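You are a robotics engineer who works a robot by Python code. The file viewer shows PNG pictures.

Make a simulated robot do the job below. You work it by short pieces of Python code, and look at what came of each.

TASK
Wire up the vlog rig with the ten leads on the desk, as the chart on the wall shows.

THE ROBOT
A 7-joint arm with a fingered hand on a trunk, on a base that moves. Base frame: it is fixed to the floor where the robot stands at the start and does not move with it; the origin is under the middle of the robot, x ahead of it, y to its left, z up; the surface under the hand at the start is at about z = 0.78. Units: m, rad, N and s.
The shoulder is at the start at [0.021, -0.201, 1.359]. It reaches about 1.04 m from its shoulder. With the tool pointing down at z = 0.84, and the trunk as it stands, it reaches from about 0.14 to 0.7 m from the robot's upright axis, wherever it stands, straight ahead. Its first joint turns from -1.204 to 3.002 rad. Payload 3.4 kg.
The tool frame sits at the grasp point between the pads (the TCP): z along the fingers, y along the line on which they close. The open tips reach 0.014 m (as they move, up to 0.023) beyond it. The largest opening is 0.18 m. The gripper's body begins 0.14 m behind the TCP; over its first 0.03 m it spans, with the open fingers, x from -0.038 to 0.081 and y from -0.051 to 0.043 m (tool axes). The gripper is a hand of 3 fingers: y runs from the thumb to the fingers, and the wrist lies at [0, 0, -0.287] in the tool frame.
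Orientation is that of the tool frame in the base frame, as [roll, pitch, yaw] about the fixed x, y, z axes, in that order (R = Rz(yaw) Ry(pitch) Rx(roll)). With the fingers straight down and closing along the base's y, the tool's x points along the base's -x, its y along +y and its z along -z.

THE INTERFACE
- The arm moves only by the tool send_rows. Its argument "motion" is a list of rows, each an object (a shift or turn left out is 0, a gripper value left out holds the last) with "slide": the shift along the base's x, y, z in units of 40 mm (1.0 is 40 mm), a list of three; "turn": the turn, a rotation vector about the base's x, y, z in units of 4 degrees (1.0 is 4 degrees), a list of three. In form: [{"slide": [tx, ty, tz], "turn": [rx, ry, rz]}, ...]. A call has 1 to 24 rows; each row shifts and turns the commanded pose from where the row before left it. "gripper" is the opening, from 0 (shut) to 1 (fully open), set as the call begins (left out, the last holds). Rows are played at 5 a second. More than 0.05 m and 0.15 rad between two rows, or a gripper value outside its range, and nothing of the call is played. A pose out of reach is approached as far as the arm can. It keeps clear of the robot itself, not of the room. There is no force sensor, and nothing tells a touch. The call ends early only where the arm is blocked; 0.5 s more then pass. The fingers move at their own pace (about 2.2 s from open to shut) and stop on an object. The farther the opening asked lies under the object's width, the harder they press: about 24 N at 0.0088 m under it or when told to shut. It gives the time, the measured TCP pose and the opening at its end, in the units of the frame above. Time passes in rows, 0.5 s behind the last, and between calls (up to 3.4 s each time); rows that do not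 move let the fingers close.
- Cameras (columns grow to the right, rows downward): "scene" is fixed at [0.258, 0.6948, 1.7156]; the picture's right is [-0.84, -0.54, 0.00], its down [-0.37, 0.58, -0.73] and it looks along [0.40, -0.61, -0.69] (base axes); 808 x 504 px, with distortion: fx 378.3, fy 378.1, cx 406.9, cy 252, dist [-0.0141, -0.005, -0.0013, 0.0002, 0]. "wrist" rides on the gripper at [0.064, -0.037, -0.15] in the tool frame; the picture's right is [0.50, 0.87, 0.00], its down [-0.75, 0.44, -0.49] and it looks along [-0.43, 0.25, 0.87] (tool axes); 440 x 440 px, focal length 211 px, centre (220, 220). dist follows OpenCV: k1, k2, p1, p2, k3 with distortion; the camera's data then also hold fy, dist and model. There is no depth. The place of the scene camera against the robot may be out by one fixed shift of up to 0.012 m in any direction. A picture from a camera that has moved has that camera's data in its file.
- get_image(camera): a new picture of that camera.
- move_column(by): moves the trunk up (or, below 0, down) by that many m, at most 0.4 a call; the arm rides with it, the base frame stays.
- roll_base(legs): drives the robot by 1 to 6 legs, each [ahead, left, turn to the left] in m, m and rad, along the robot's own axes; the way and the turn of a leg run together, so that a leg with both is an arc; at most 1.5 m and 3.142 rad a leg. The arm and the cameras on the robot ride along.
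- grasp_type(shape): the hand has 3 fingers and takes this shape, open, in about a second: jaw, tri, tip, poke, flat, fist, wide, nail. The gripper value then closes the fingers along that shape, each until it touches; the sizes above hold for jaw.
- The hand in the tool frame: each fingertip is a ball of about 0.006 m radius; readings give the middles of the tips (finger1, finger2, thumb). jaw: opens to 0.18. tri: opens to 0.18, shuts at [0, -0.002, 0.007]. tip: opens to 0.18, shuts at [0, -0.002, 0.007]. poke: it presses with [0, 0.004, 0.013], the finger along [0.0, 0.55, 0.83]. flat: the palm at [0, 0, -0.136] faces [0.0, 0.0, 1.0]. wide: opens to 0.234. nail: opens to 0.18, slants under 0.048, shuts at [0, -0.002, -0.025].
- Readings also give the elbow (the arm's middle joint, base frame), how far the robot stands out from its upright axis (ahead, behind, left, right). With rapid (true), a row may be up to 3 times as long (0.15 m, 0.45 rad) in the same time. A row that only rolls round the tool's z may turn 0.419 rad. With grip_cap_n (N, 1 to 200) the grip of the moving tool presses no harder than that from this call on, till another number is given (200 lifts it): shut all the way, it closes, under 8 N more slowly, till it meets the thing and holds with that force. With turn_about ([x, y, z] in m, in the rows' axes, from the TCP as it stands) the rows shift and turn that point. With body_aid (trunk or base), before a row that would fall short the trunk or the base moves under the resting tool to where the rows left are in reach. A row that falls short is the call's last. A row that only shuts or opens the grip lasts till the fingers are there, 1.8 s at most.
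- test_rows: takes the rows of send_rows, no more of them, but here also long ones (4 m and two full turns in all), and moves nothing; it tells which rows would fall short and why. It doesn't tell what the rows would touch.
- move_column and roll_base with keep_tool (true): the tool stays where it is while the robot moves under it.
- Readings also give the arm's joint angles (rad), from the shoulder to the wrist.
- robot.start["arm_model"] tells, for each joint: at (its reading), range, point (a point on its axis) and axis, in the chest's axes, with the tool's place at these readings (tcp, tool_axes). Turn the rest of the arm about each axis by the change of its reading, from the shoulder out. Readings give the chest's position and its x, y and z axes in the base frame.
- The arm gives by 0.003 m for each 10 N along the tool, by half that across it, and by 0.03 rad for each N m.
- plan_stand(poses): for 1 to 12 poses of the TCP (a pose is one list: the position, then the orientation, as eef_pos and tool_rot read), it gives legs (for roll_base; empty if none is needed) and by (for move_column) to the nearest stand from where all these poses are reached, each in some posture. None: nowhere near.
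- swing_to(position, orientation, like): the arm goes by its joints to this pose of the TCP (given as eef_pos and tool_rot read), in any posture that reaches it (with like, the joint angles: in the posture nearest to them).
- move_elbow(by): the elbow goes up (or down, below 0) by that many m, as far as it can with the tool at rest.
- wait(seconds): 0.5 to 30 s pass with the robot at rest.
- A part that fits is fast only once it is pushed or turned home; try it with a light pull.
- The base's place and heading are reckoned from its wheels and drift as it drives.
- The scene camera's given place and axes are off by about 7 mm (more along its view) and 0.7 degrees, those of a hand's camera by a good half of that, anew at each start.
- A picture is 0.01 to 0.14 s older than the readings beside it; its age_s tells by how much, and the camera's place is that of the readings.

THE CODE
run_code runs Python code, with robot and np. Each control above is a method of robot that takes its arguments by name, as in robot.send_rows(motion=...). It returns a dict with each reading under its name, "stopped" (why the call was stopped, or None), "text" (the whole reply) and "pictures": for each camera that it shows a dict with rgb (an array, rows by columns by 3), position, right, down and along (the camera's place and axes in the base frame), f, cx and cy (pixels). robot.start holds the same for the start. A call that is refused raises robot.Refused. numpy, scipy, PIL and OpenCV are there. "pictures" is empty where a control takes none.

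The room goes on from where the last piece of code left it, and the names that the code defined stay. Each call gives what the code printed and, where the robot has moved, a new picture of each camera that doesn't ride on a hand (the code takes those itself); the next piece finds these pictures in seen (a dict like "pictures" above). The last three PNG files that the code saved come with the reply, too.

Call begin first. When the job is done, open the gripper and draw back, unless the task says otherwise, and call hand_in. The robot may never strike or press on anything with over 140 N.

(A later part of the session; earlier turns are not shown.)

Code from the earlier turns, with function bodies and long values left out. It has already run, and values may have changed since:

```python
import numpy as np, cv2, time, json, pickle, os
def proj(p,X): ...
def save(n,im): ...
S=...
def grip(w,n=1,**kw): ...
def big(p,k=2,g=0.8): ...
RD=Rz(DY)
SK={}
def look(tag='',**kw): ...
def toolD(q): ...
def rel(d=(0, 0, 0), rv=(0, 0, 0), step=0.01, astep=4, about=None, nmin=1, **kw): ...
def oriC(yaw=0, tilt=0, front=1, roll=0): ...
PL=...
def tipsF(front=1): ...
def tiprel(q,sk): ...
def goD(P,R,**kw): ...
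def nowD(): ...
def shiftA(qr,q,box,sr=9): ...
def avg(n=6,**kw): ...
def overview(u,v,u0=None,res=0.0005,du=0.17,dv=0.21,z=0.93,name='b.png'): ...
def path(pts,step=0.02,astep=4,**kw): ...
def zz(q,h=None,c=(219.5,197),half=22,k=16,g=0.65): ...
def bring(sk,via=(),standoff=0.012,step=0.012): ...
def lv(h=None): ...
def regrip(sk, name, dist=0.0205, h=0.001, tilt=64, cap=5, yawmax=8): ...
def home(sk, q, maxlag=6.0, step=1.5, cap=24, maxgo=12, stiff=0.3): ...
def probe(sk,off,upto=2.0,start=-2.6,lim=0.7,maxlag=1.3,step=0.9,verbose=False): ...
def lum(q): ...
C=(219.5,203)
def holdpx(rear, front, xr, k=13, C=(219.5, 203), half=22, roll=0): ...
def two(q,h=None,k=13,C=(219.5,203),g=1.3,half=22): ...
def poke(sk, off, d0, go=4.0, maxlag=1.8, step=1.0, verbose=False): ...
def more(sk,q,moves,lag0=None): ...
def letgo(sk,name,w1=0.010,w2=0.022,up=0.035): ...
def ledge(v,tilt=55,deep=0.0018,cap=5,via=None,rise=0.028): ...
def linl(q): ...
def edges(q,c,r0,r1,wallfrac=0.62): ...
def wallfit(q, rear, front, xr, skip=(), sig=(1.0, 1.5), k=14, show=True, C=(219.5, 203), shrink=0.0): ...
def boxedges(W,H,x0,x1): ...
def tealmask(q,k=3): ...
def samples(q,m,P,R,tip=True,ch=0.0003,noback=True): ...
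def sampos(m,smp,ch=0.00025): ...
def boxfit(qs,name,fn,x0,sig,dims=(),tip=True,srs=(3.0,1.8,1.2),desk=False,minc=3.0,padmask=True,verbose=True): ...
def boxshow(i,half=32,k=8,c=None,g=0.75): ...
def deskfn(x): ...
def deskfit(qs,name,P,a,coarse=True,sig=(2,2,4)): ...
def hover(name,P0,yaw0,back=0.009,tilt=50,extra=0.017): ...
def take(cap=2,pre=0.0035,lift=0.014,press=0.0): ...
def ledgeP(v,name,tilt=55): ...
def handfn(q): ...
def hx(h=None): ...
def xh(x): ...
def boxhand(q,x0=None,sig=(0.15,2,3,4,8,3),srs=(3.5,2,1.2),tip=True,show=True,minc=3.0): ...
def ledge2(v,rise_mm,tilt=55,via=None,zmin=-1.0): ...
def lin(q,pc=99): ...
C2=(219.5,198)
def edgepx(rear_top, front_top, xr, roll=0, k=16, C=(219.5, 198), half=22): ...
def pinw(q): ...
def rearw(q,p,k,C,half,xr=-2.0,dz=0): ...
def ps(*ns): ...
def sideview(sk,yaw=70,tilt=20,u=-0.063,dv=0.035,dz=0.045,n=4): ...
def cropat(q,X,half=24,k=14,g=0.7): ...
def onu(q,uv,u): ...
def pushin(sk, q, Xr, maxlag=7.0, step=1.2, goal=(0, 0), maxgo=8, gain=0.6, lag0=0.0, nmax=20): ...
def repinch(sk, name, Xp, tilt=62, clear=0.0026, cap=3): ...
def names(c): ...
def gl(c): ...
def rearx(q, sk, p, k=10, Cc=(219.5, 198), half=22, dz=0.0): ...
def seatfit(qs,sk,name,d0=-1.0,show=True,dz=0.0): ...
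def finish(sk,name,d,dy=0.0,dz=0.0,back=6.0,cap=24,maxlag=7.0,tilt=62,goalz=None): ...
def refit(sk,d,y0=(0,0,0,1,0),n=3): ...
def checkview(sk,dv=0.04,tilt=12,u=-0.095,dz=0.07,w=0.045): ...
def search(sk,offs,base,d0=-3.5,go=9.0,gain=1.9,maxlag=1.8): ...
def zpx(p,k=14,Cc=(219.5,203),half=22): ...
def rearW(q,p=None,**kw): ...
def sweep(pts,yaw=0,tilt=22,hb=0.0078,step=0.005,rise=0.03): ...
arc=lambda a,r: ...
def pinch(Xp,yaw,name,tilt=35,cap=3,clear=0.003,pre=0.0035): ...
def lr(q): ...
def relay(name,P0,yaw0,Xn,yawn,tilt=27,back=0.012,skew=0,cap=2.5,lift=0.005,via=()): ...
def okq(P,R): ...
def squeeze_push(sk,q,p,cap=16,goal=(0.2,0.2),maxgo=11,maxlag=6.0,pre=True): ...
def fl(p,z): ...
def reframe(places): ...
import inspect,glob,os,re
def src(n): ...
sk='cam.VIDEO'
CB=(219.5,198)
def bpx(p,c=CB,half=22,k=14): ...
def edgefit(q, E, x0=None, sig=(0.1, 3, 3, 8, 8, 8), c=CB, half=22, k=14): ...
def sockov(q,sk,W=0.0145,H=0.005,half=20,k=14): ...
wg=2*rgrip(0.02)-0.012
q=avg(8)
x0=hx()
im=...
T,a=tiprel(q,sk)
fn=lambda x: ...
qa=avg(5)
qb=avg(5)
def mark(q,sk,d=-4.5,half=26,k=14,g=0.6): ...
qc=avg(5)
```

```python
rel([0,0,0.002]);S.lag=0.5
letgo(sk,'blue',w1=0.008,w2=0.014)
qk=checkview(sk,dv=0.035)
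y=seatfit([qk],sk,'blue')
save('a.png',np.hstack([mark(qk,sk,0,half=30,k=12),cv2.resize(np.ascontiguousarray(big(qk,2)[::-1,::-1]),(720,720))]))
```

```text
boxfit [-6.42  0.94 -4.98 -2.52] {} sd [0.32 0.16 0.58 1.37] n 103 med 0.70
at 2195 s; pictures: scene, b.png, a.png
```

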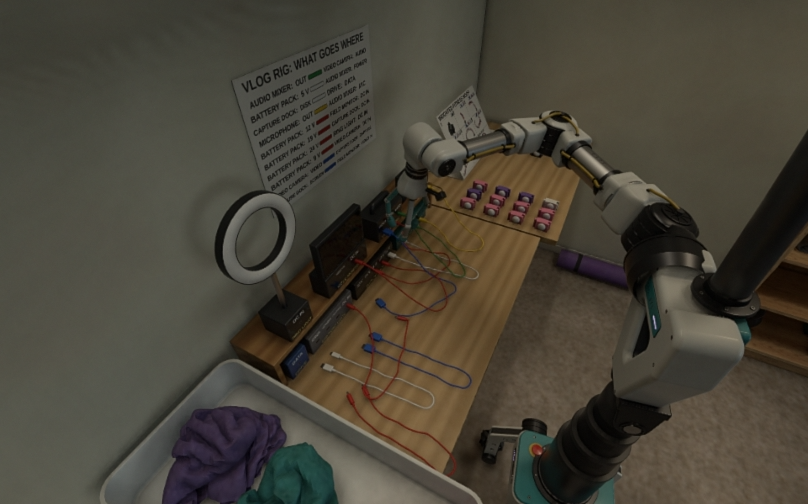

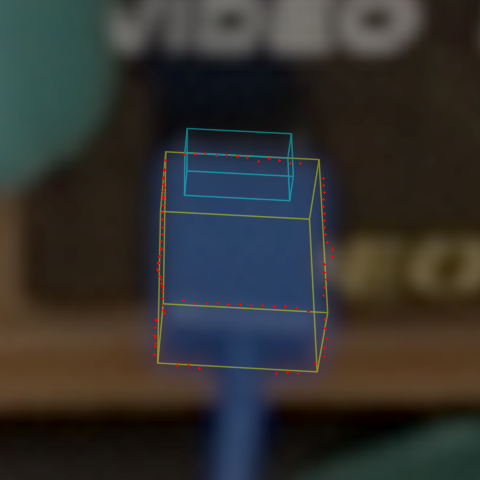

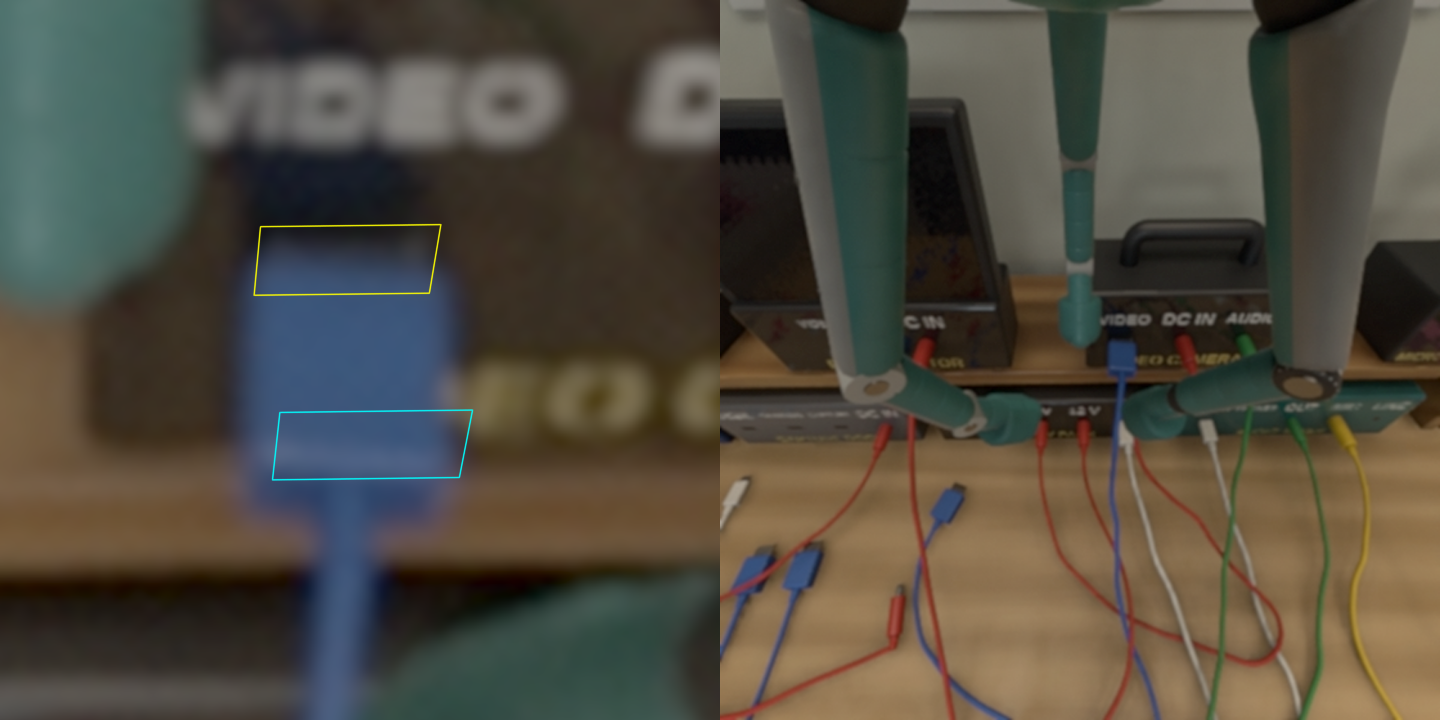

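```python
S.name='blue'
y=finish(sk,'blue',-5.0,dy=2.6,dz=-0.3,back=5.0)
```

```text
at (array([-0.03, -0.23, -0.22]), array([ 0.13, -0.36, -0.02])) [[-10.5, -19.1, 7.5], [21.0, 0.9, 6.9], [-11.5, 19.1, 6.7]]
  [-0.35 -0.39 -0.1 ] [[-7.1, -14.7, 7.4], [2.2, -0.9, 3.3], [-8.8, 14.0, 7.4]] 0.0195
 boxfit [-0.05  0.17  1.36 -2.44 -2.27] {} sd [0.36 0.09 2.03 0.43 0.82] n 51 med 0.34
  rear [-32.17  -0.69   1.33]
at 2205 s; pictures: scene, a.png
```

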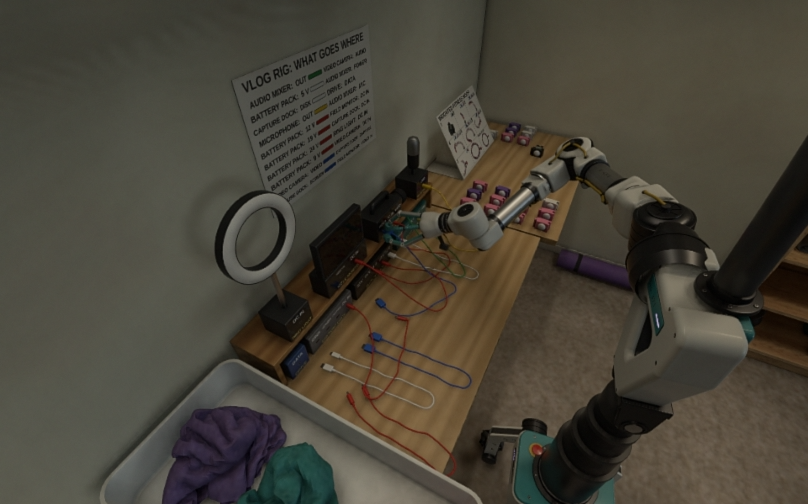

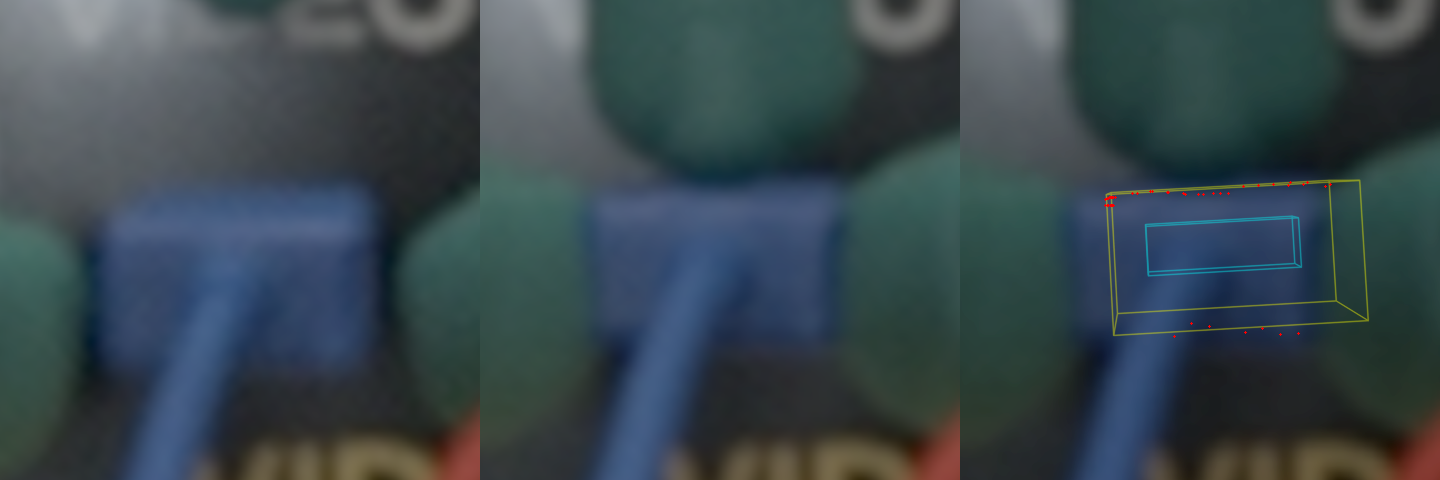

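```python
exec('''
def mark(q,sk,d=-4.5,half=26,k=14,g=0.6):
    X=SK[sk]+[-0.015,0,0];c=proj(q,RD@X);im=zz(q,None,c=tuple(c),half=half,k=k,g=g).copy();m=PL[S.name]
    for x,col in ((d/1000,(255,255,0)),(d/1000-m['L'],(0,255,255))):
        Y=SK[sk]+np.array([[x,-m['W']/2,-m['H']/2],[x,m['W']/2,-m['H']/2],[x,m['W']/2,m['H']/2],[x,-m['W']/2,m['H']/2]])
        uv=(half-(proj(q,Y@RD.T)-c))*k-1
        cv2.polylines(im,[(uv*16).round().astype(np.int32)],True,col,1,cv2.LINE_AA,4)
    return im
''')
q2=S.q2;uv=bpx((235,263),c=C2,half=24,k=10);Xr=onu(q2,uv,SK[sk][0]-0.0322);print((Xr-SK[sk])*1000)
e=(Xr-SK[sk]);rel([0,-e[1]*0.8,-e[2]*0.8]);q3=avg(4)
box=(int(uv[0])-12,int(uv[1])-5,int(uv[0])+13,int(uv[1])+9);s=shiftA(q2,q3,box,5);Xr=onu(q3,uv+s[:2],SK[sk][0]-0.0322);print(s,(Xr-SK[sk])*1000,tipsF())
save('a.png',np.hstack([mark(q2,sk,-5),mark(q3,sk,-5)]))
```

```text
[-32.2      2.5889   0.9202]
[-0.6753 -0.7523  0.9307] [-32.2      0.6674   0.0384] [[-7.1, -14.7, 7.4], [1.4, -0.9, 2.0], [-7.6, 13.7, 6.4]]
at 2205 s; pictures: scene, a.png
```

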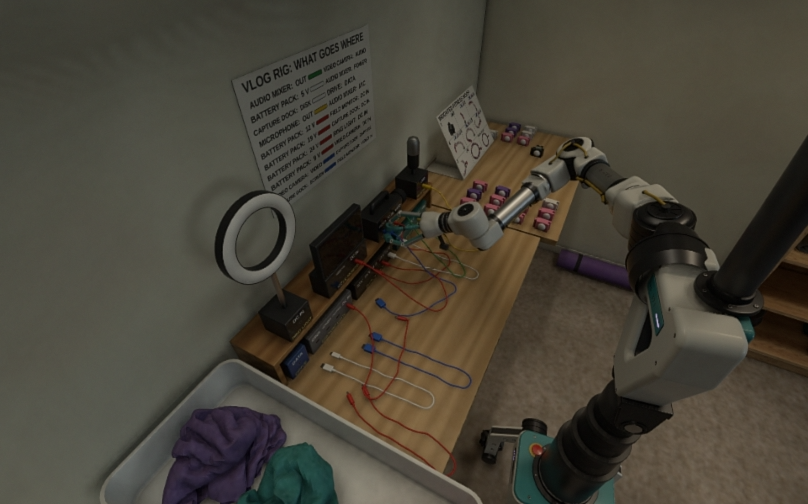

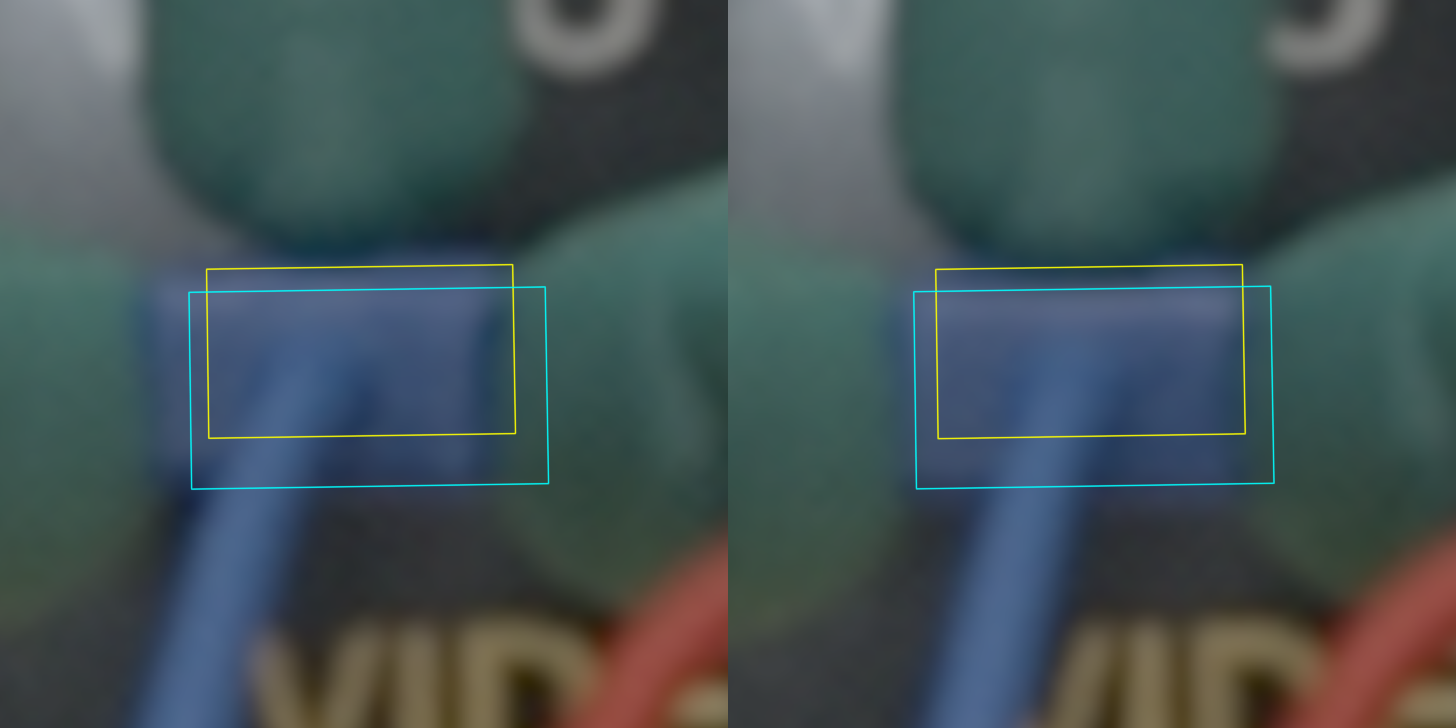

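```python
Xr=SK[sk]+np.array([-32.2,1.3,-0.4])/1000
q=pushin(sk,q3,Xr,maxlag=6.5,goal=(0.2,0.0),lag0=0.0,maxgo=8,nmax=12)
print(tipsF())
save('a.png',np.hstack([mark(q3,sk,-5),mark(q,sk,0)]))
```

```text
rear [-31.61  -0.23  -1.19] lag 0.61 adv 0.59 [-0.49 -0.96  0.95] 0.0198 19
   rear [-31.46  -0.35  -1.2 ] lag 1.66 adv 0.15 [-0.52 -0.99  0.95] 0.0198 19
   rear [-31.35  -0.41  -1.06] lag 2.75 adv 0.11 [-0.73 -1.05  0.96] 0.0197 19
   rear [-30.62   0.24   0.08] lag 3.22 adv 0.74 [-0.67 -1.19  0.95] 0.0198 19
   rear [-29.94  -0.09  -0.21] lag 3.74 adv 0.68 [-1.12 -1.31  0.93] 0.0205 19
   rear [-28.96   0.25   0.36] lag 3.96 adv 0.98 [-1.05 -1.67  0.93] 0.0205 18
   rear [-28.25   0.15   0.17] lag 4.45 adv 0.71 [-1.01 -1.41  0.91] 0.0214 19
   rear [-25.51  -0.02   0.12] lag 2.91 adv 2.74 [-0.96 -1.42  0.91] 0.0214 16
   SNAP
   rear [-24.91   0.12   0.2 ] lag 3.51 adv 0.60 [-0.89 -1.3   0.93] 0.0213 16
[[-9.0, -14.3, 5.7], [-1.4, 0.7, 0.7], [-7.6, 13.7, 6.4]]
at 2211 s; pictures: scene, a.png
```

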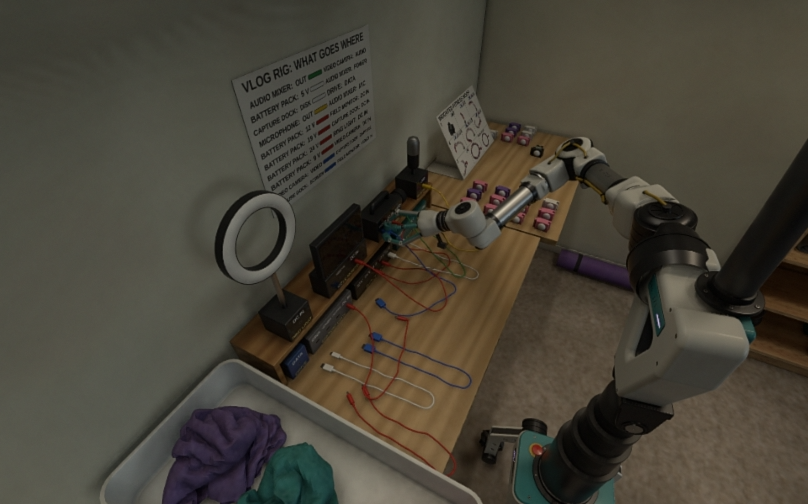

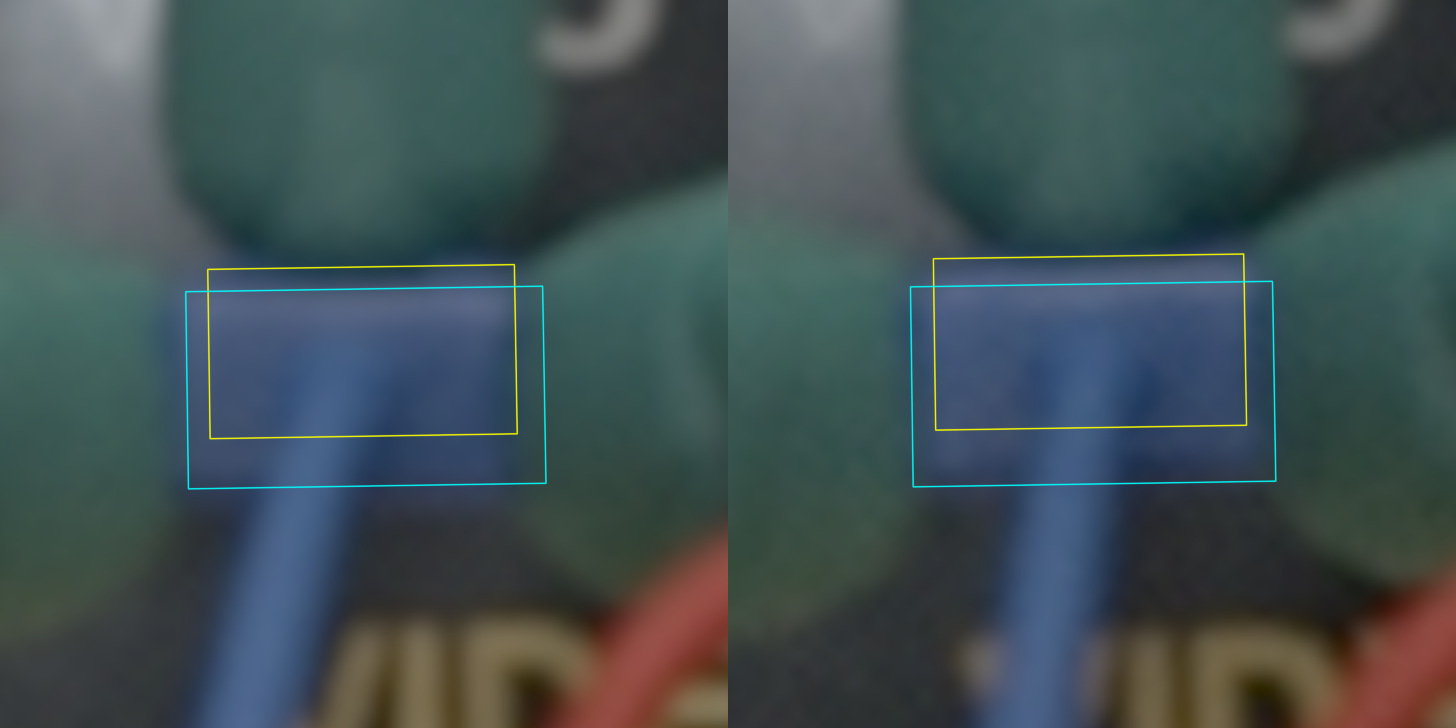

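```python
q=pushin(sk,q,S.Xr,maxlag=5.3,goal=(0.1,0.0),lag0=S.lag,maxgo=3,nmax=3)
letgo(sk,'blue',w1=0.008,w2=0.014)
qk=checkview(sk,dv=0.035)
y=seatfit([qk],sk,'blue')
save('a.png',np.hstack([mark(qk,sk,0,half=30,k=12),cv2.resize(np.ascontiguousarray(big(qk,2)[::-1,::-1]),(720,720))]))
```

```text
rear [-24.42  -0.28   0.16] lag 4.22 adv 0.49 [-0.31 -0.08  0.99] 0.0215 16
   rear [-24.13  -0.32  -0.06] lag 5.13 adv 0.29 [-0.39 -0.18  0.98] 0.0214 16
   rear [-24.04  -0.26  -0.11] lag 6.24 adv 0.09 [-0.42 -0.1   0.98] 0.0213 17
 boxfit [ 0.19 -0.53  0.39  3.3 ] {} sd [0.28 0.22 0.83 1.19] n 102 med 0.79
at 2224 s; pictures: scene, b.png, a.png
```

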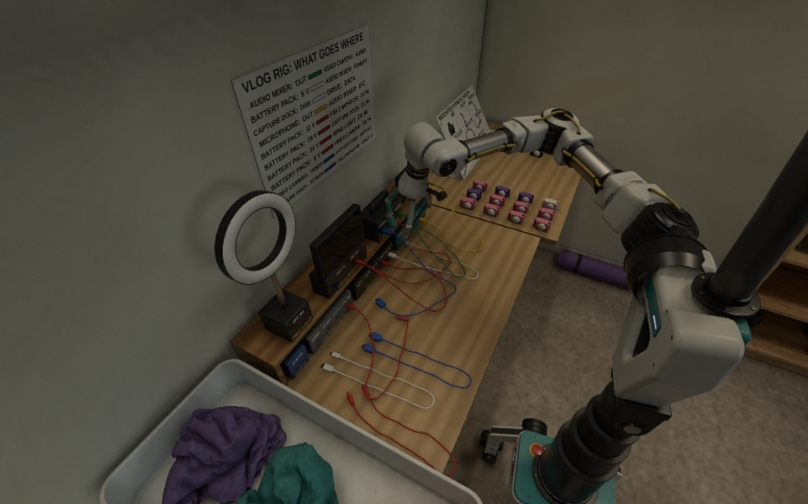

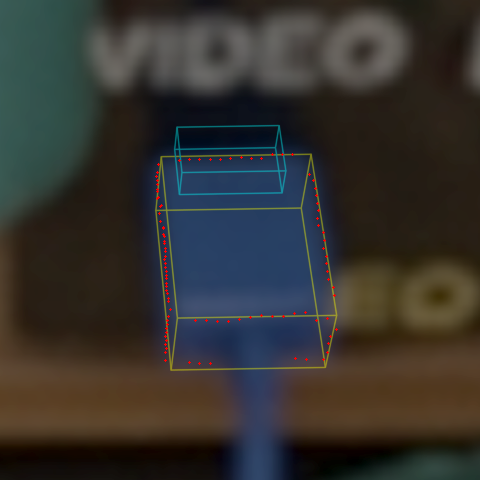

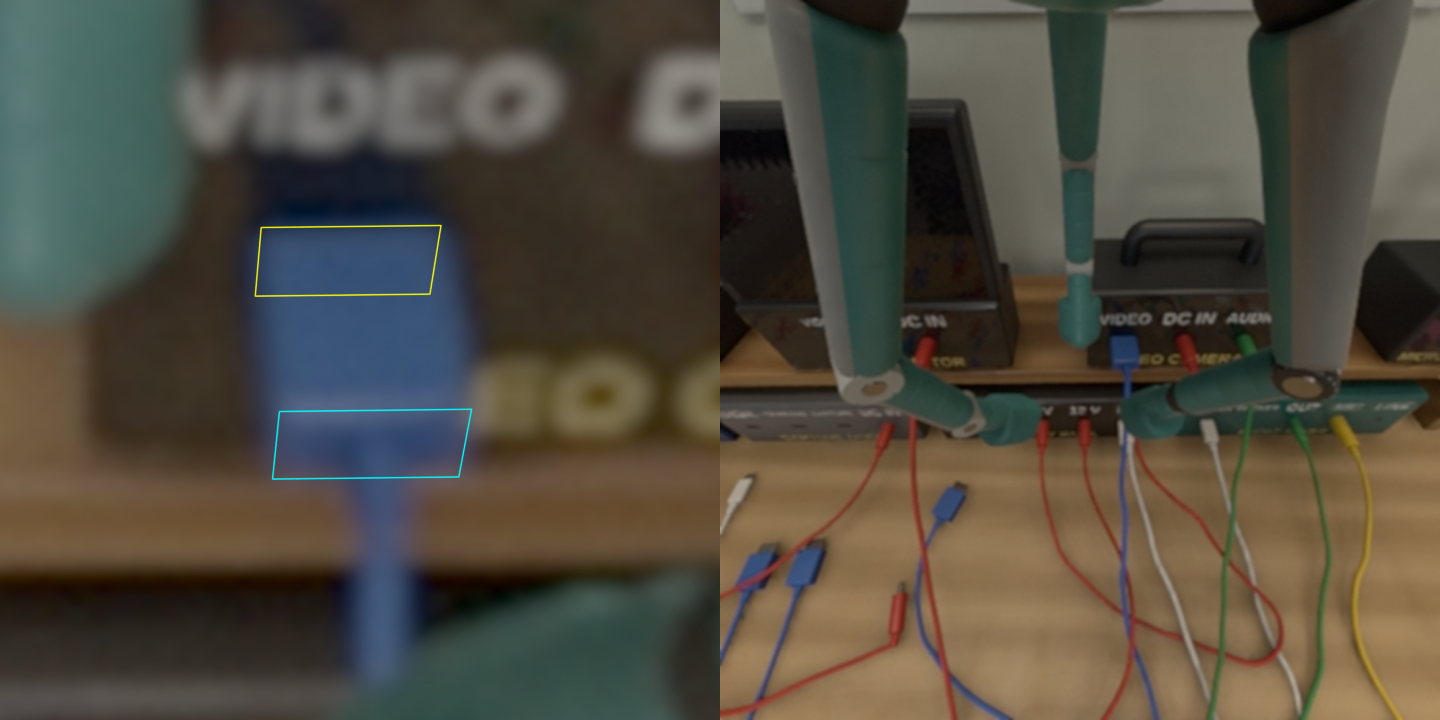

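```python
PL['blue'].update(W=0.0205,L=0.0266,H=0.0113)
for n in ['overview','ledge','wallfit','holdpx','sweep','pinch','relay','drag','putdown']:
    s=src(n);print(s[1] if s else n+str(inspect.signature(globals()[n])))
print(nowD()[0])
```

```text
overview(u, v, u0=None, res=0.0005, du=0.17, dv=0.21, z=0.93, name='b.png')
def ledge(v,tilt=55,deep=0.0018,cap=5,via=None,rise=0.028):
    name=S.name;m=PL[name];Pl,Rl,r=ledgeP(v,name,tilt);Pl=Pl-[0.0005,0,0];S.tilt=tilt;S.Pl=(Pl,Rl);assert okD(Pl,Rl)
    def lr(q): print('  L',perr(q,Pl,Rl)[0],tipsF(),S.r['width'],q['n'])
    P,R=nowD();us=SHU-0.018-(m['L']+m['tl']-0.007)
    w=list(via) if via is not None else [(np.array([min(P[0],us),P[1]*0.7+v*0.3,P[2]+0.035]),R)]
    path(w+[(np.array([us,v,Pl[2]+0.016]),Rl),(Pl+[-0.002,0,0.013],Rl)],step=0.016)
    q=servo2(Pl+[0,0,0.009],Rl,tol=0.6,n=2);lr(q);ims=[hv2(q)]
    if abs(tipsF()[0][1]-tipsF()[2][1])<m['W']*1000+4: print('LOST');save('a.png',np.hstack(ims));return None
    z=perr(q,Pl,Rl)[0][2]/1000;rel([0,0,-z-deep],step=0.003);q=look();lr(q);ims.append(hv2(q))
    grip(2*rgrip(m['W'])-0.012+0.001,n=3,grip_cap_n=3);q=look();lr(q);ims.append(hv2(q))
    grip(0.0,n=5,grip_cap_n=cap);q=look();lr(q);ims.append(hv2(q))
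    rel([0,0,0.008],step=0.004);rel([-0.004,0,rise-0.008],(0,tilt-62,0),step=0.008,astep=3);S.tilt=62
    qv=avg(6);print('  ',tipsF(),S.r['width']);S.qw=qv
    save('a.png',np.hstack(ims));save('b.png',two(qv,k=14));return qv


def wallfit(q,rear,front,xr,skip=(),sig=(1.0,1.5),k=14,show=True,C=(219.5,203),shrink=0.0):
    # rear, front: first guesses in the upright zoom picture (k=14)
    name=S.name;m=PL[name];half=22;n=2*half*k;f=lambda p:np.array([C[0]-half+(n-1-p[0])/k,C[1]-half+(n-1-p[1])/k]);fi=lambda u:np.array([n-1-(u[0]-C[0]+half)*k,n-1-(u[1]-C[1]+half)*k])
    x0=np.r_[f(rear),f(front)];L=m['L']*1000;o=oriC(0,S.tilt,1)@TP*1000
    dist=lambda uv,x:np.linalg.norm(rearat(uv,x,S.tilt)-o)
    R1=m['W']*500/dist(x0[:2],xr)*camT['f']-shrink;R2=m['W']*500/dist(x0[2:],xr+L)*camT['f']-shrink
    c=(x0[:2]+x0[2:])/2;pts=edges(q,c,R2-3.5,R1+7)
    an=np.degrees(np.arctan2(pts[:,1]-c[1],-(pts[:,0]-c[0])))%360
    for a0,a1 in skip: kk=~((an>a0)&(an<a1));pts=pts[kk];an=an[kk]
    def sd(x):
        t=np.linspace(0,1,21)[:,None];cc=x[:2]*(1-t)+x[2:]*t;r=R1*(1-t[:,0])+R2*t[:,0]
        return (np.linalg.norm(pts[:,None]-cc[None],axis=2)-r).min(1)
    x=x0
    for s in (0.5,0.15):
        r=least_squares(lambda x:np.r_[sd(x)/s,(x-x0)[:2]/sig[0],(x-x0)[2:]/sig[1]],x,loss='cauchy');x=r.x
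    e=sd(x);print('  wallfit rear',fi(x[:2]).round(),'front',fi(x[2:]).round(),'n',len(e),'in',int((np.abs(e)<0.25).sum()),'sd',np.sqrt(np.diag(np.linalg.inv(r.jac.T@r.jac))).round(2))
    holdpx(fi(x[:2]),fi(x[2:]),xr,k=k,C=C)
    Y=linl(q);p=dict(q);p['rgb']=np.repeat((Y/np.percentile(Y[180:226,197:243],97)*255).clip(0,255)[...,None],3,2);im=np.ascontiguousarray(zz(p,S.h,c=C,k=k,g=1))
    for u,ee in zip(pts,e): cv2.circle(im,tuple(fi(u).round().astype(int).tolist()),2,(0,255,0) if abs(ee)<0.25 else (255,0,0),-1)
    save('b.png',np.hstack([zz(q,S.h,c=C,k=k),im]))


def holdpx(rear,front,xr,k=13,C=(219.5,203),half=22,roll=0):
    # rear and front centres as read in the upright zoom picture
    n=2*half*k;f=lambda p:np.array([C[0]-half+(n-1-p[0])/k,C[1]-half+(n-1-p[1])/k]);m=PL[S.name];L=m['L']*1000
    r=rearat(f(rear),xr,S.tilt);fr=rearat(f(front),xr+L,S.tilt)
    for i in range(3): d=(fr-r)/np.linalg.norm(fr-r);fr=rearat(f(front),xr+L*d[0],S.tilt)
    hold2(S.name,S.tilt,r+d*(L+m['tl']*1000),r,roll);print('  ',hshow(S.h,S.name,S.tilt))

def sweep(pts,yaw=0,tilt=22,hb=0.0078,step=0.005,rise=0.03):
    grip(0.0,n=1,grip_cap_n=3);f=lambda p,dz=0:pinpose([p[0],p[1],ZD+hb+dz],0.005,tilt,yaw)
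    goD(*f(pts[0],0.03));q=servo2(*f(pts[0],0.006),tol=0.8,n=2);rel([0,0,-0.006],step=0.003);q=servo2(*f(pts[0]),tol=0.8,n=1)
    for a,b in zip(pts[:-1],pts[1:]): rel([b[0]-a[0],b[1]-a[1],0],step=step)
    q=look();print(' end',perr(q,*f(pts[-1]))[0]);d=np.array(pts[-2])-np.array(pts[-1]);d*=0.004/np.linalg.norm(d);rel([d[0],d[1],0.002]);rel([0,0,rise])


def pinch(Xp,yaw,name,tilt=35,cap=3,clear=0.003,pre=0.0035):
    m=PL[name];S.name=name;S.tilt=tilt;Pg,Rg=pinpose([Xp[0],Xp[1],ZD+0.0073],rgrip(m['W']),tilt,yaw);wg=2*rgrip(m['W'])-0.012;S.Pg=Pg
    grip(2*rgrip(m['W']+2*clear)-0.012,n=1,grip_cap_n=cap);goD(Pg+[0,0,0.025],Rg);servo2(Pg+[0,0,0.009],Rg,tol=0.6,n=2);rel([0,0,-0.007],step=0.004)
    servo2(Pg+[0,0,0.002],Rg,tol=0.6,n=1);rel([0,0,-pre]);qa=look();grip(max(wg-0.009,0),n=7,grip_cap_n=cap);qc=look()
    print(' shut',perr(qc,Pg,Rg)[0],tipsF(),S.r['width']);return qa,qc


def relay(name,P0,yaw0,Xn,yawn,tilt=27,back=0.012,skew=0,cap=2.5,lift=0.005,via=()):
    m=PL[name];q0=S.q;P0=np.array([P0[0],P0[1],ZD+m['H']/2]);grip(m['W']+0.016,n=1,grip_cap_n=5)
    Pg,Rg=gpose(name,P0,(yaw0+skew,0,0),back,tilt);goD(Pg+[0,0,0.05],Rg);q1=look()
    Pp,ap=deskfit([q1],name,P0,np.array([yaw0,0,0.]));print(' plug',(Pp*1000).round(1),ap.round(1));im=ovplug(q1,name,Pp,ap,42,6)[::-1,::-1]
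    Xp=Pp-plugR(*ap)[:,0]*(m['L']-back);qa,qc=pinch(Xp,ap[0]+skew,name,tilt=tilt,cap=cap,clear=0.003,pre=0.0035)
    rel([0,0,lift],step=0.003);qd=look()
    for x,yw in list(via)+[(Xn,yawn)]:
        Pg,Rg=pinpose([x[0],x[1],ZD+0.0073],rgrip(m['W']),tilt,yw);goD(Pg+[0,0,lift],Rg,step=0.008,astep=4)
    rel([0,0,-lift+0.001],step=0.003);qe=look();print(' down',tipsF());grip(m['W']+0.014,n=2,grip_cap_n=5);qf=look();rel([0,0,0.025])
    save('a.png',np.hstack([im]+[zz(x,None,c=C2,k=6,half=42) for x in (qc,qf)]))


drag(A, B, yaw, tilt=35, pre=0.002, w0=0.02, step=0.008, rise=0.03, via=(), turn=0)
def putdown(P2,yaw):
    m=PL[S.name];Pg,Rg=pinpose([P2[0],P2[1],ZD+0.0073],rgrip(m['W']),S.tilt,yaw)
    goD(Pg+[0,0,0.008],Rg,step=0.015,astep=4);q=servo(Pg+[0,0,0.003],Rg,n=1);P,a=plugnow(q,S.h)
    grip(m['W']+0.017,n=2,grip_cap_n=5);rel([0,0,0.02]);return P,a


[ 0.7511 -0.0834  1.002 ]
at 2224 s; pictures: none, as the robot has not moved
```

```python
goD(np.array([0.72,0.05,1.0]),oriC(0,14,1))
overview(0.66,0.15,z=0.96)
q=look();save('a.png',np.ascontiguousarray(big(q,2)[::-1,::-1]))
```

```text
at 2228 s; pictures: scene, b.png, a.png
```

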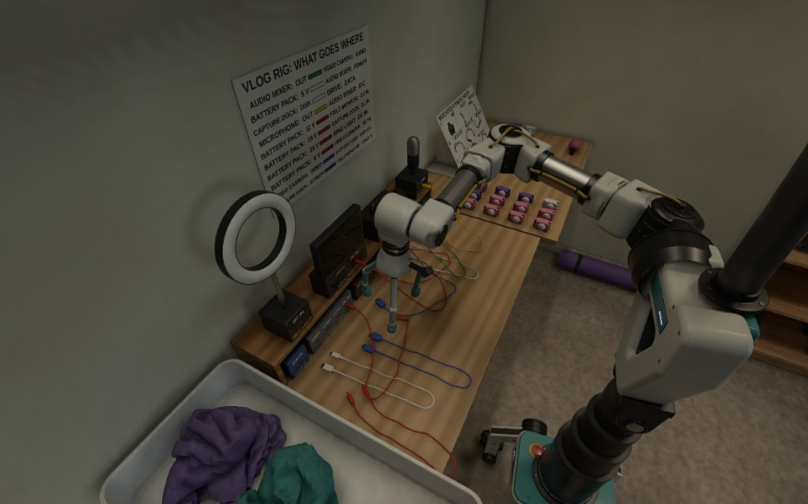

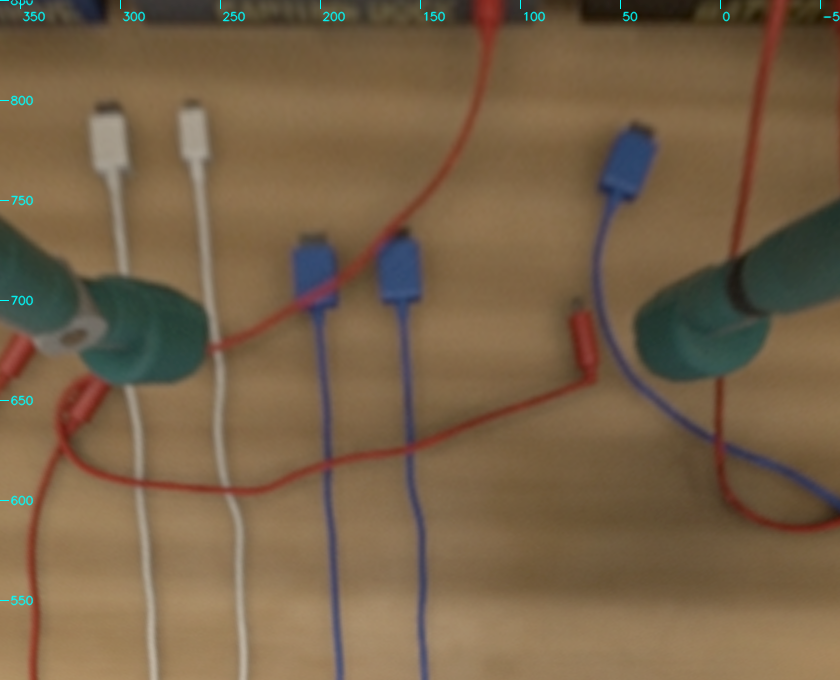

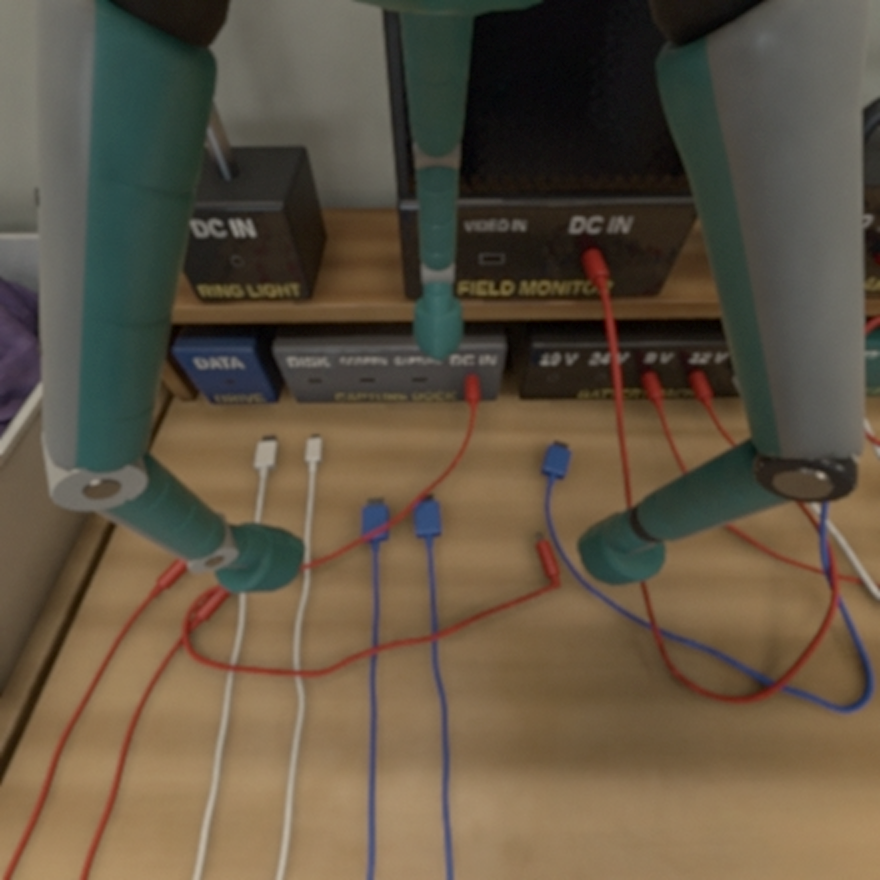

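```python
print(PL['red'])
q1,q2=hover('red',(0.695,0.070),8,back=0.009,tilt=48,extra=0.014)
```

```text
{'kind': 'cyl', 'W': 0.011, 'H': 0.011, 'L': 0.026, 'tw': 0.0055, 'th': 0.0055, 'tl': 0.009, 'col': (140, 45, 35), 'name': 'red'}
 plug [692.1  71.1 786.8] [10.5  0.   0. ]
at 2234 s; pictures: scene, a.png
```

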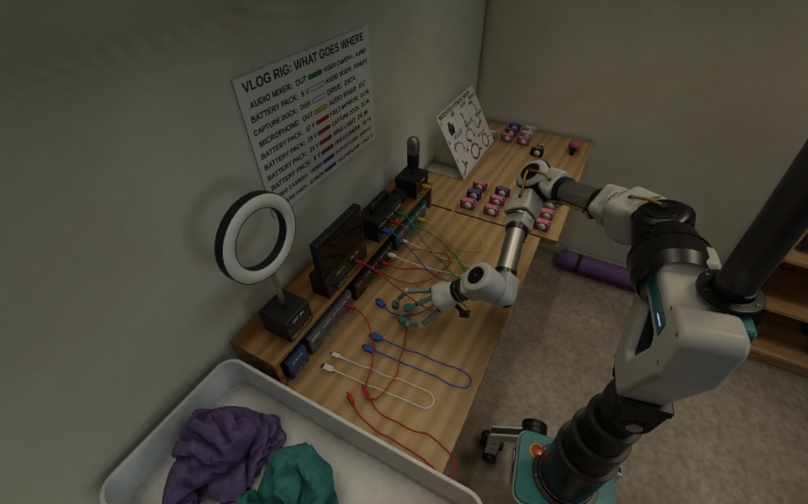

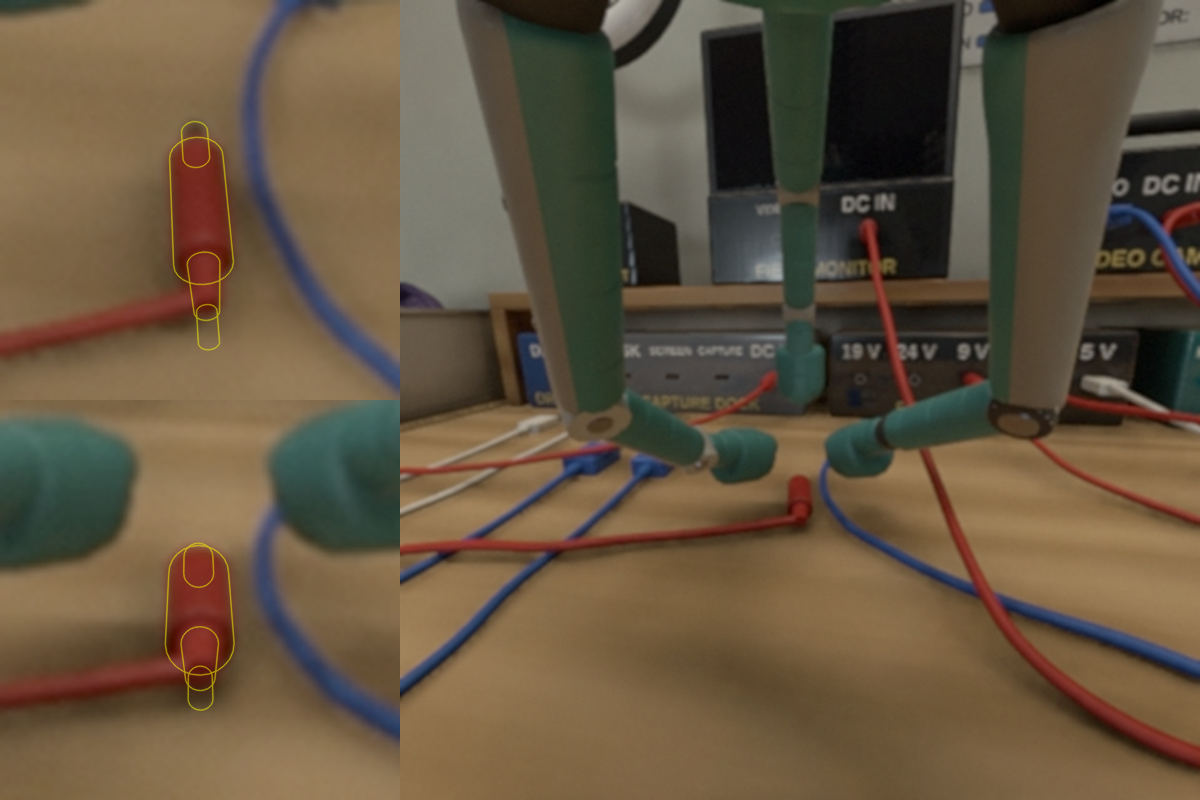

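```python
rel([0,0.01,0.025])
sweep([(0.724,0.090),(0.719,0.066),(0.704,0.042)])
rel([0,0.02,0.015])
q1,q2=hover('red',(0.692,0.071),10,back=0.009,tilt=48,extra=0.014)
```

```text
end [-0.95  1.17  0.16]
 plug [691.9  71.  786.8] [10.4  0.   0. ]
at 2250 s; pictures: scene, a.png
```

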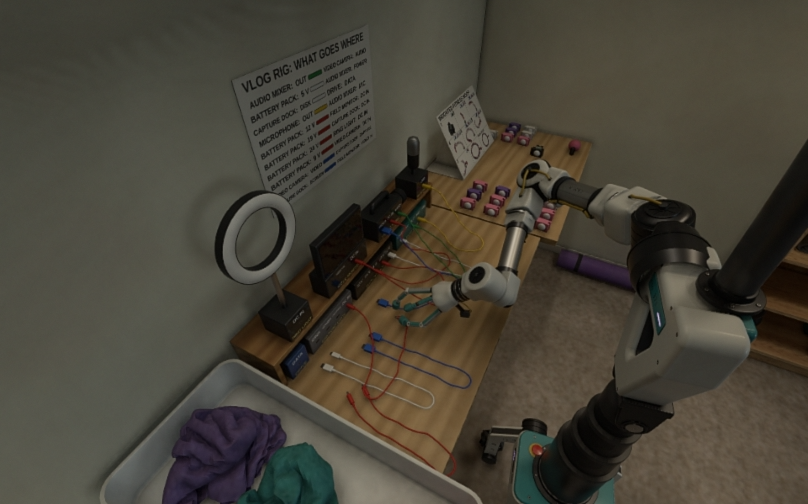

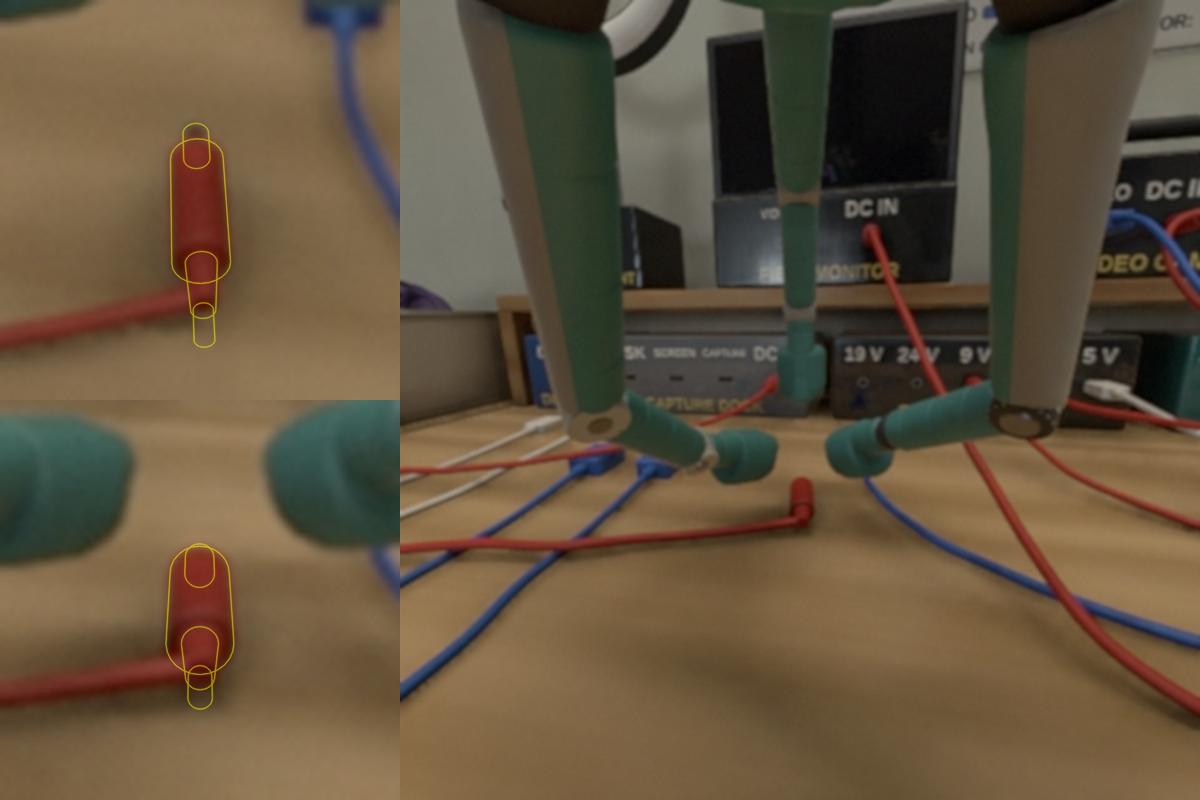

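```python
qd=take(cap=2,pre=0.004)
save('a.png',np.ascontiguousarray(big(qd,2)[::-1,::-1]))
```

```text
shut [-0.2 -0.9 -1.4] 0.0123 [[-5.0, -13.2, 7.5], [9.5, -0.3, 6.4], [-4.9, 9.2, 7.0]]
 lifted [ 0.3 -0.3 11.8] 0.0123 [[-5.4, -11.6, 6.7], [9.5, -0.3, 6.4], [-4.9, 9.2, 7.0]]
 on desk tip [22.6   1.75 -9.98] rear [-12.39   1.27 -10.09] ang [0.78 0.17 0.19] [-4.6 -0.2  0. ]
 shift [-0.42 -0.9   0.85]
at 2257 s; pictures: scene, b.png, a.png
```

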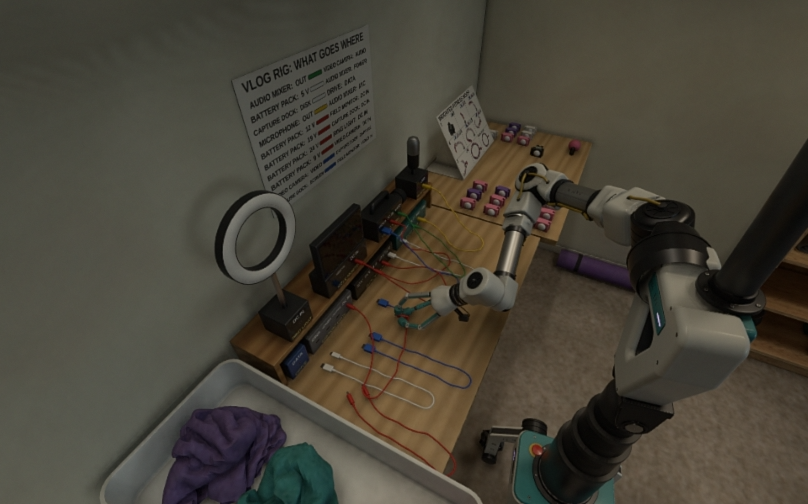

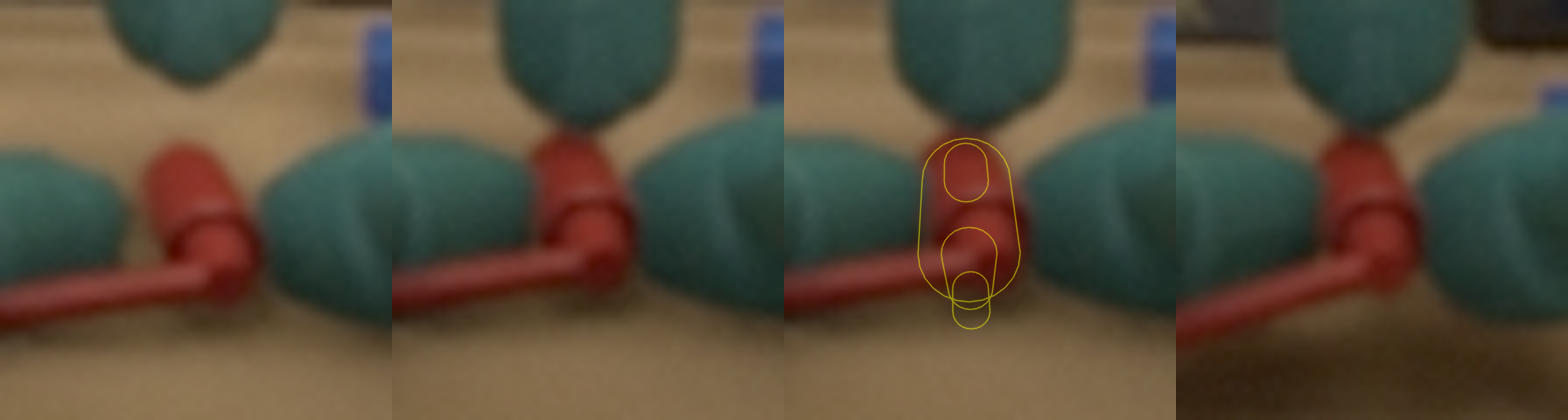

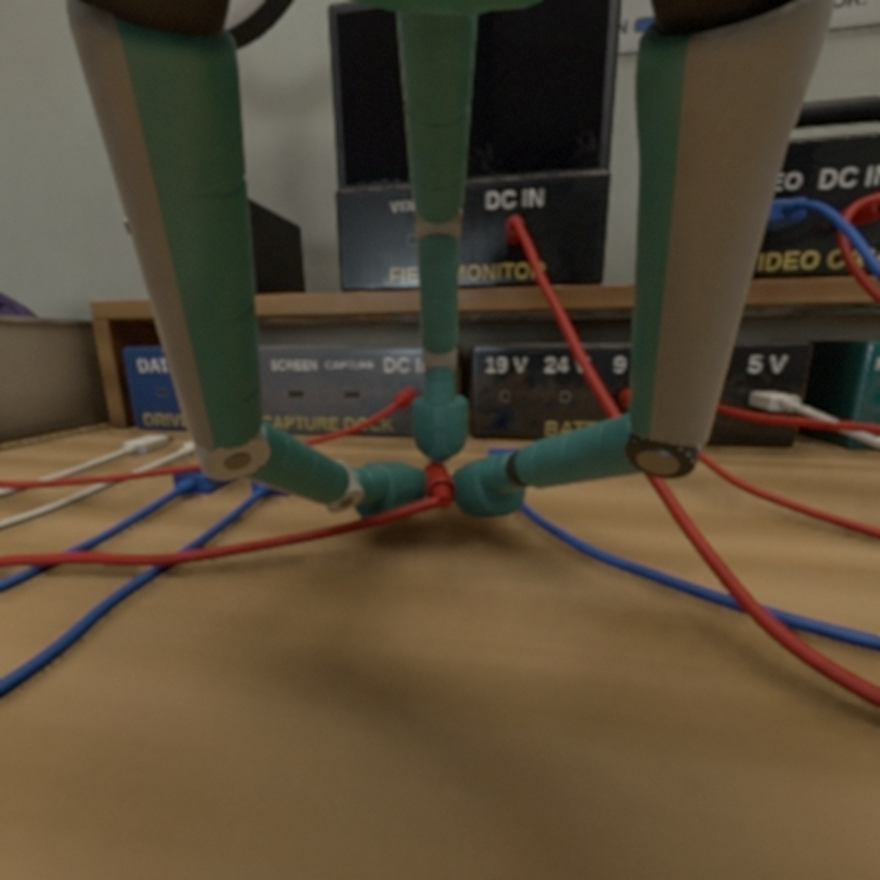

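```python
path([(np.array([0.70,0.085,0.83]),oriC(5,48,1)),(np.array([0.75,0.105,0.87]),oriC(0,50,1)),(np.array([0.775,0.16,0.92]),oriC(0,52,1))],step=0.012)
q=avg(4);print(tipsF(),S.r['width'])
save('a.png',np.hstack([cv2.resize(np.ascontiguousarray(big(q,2)[::-1,::-1]),(616,616)),zz(q,None,c=C,k=14)]))
```

```text
[[-6.0, -11.6, 7.2], [9.5, -0.3, 6.4], [-5.7, 10.8, 7.1]] 0.012
at 2262 s; pictures: scene, a.png
```

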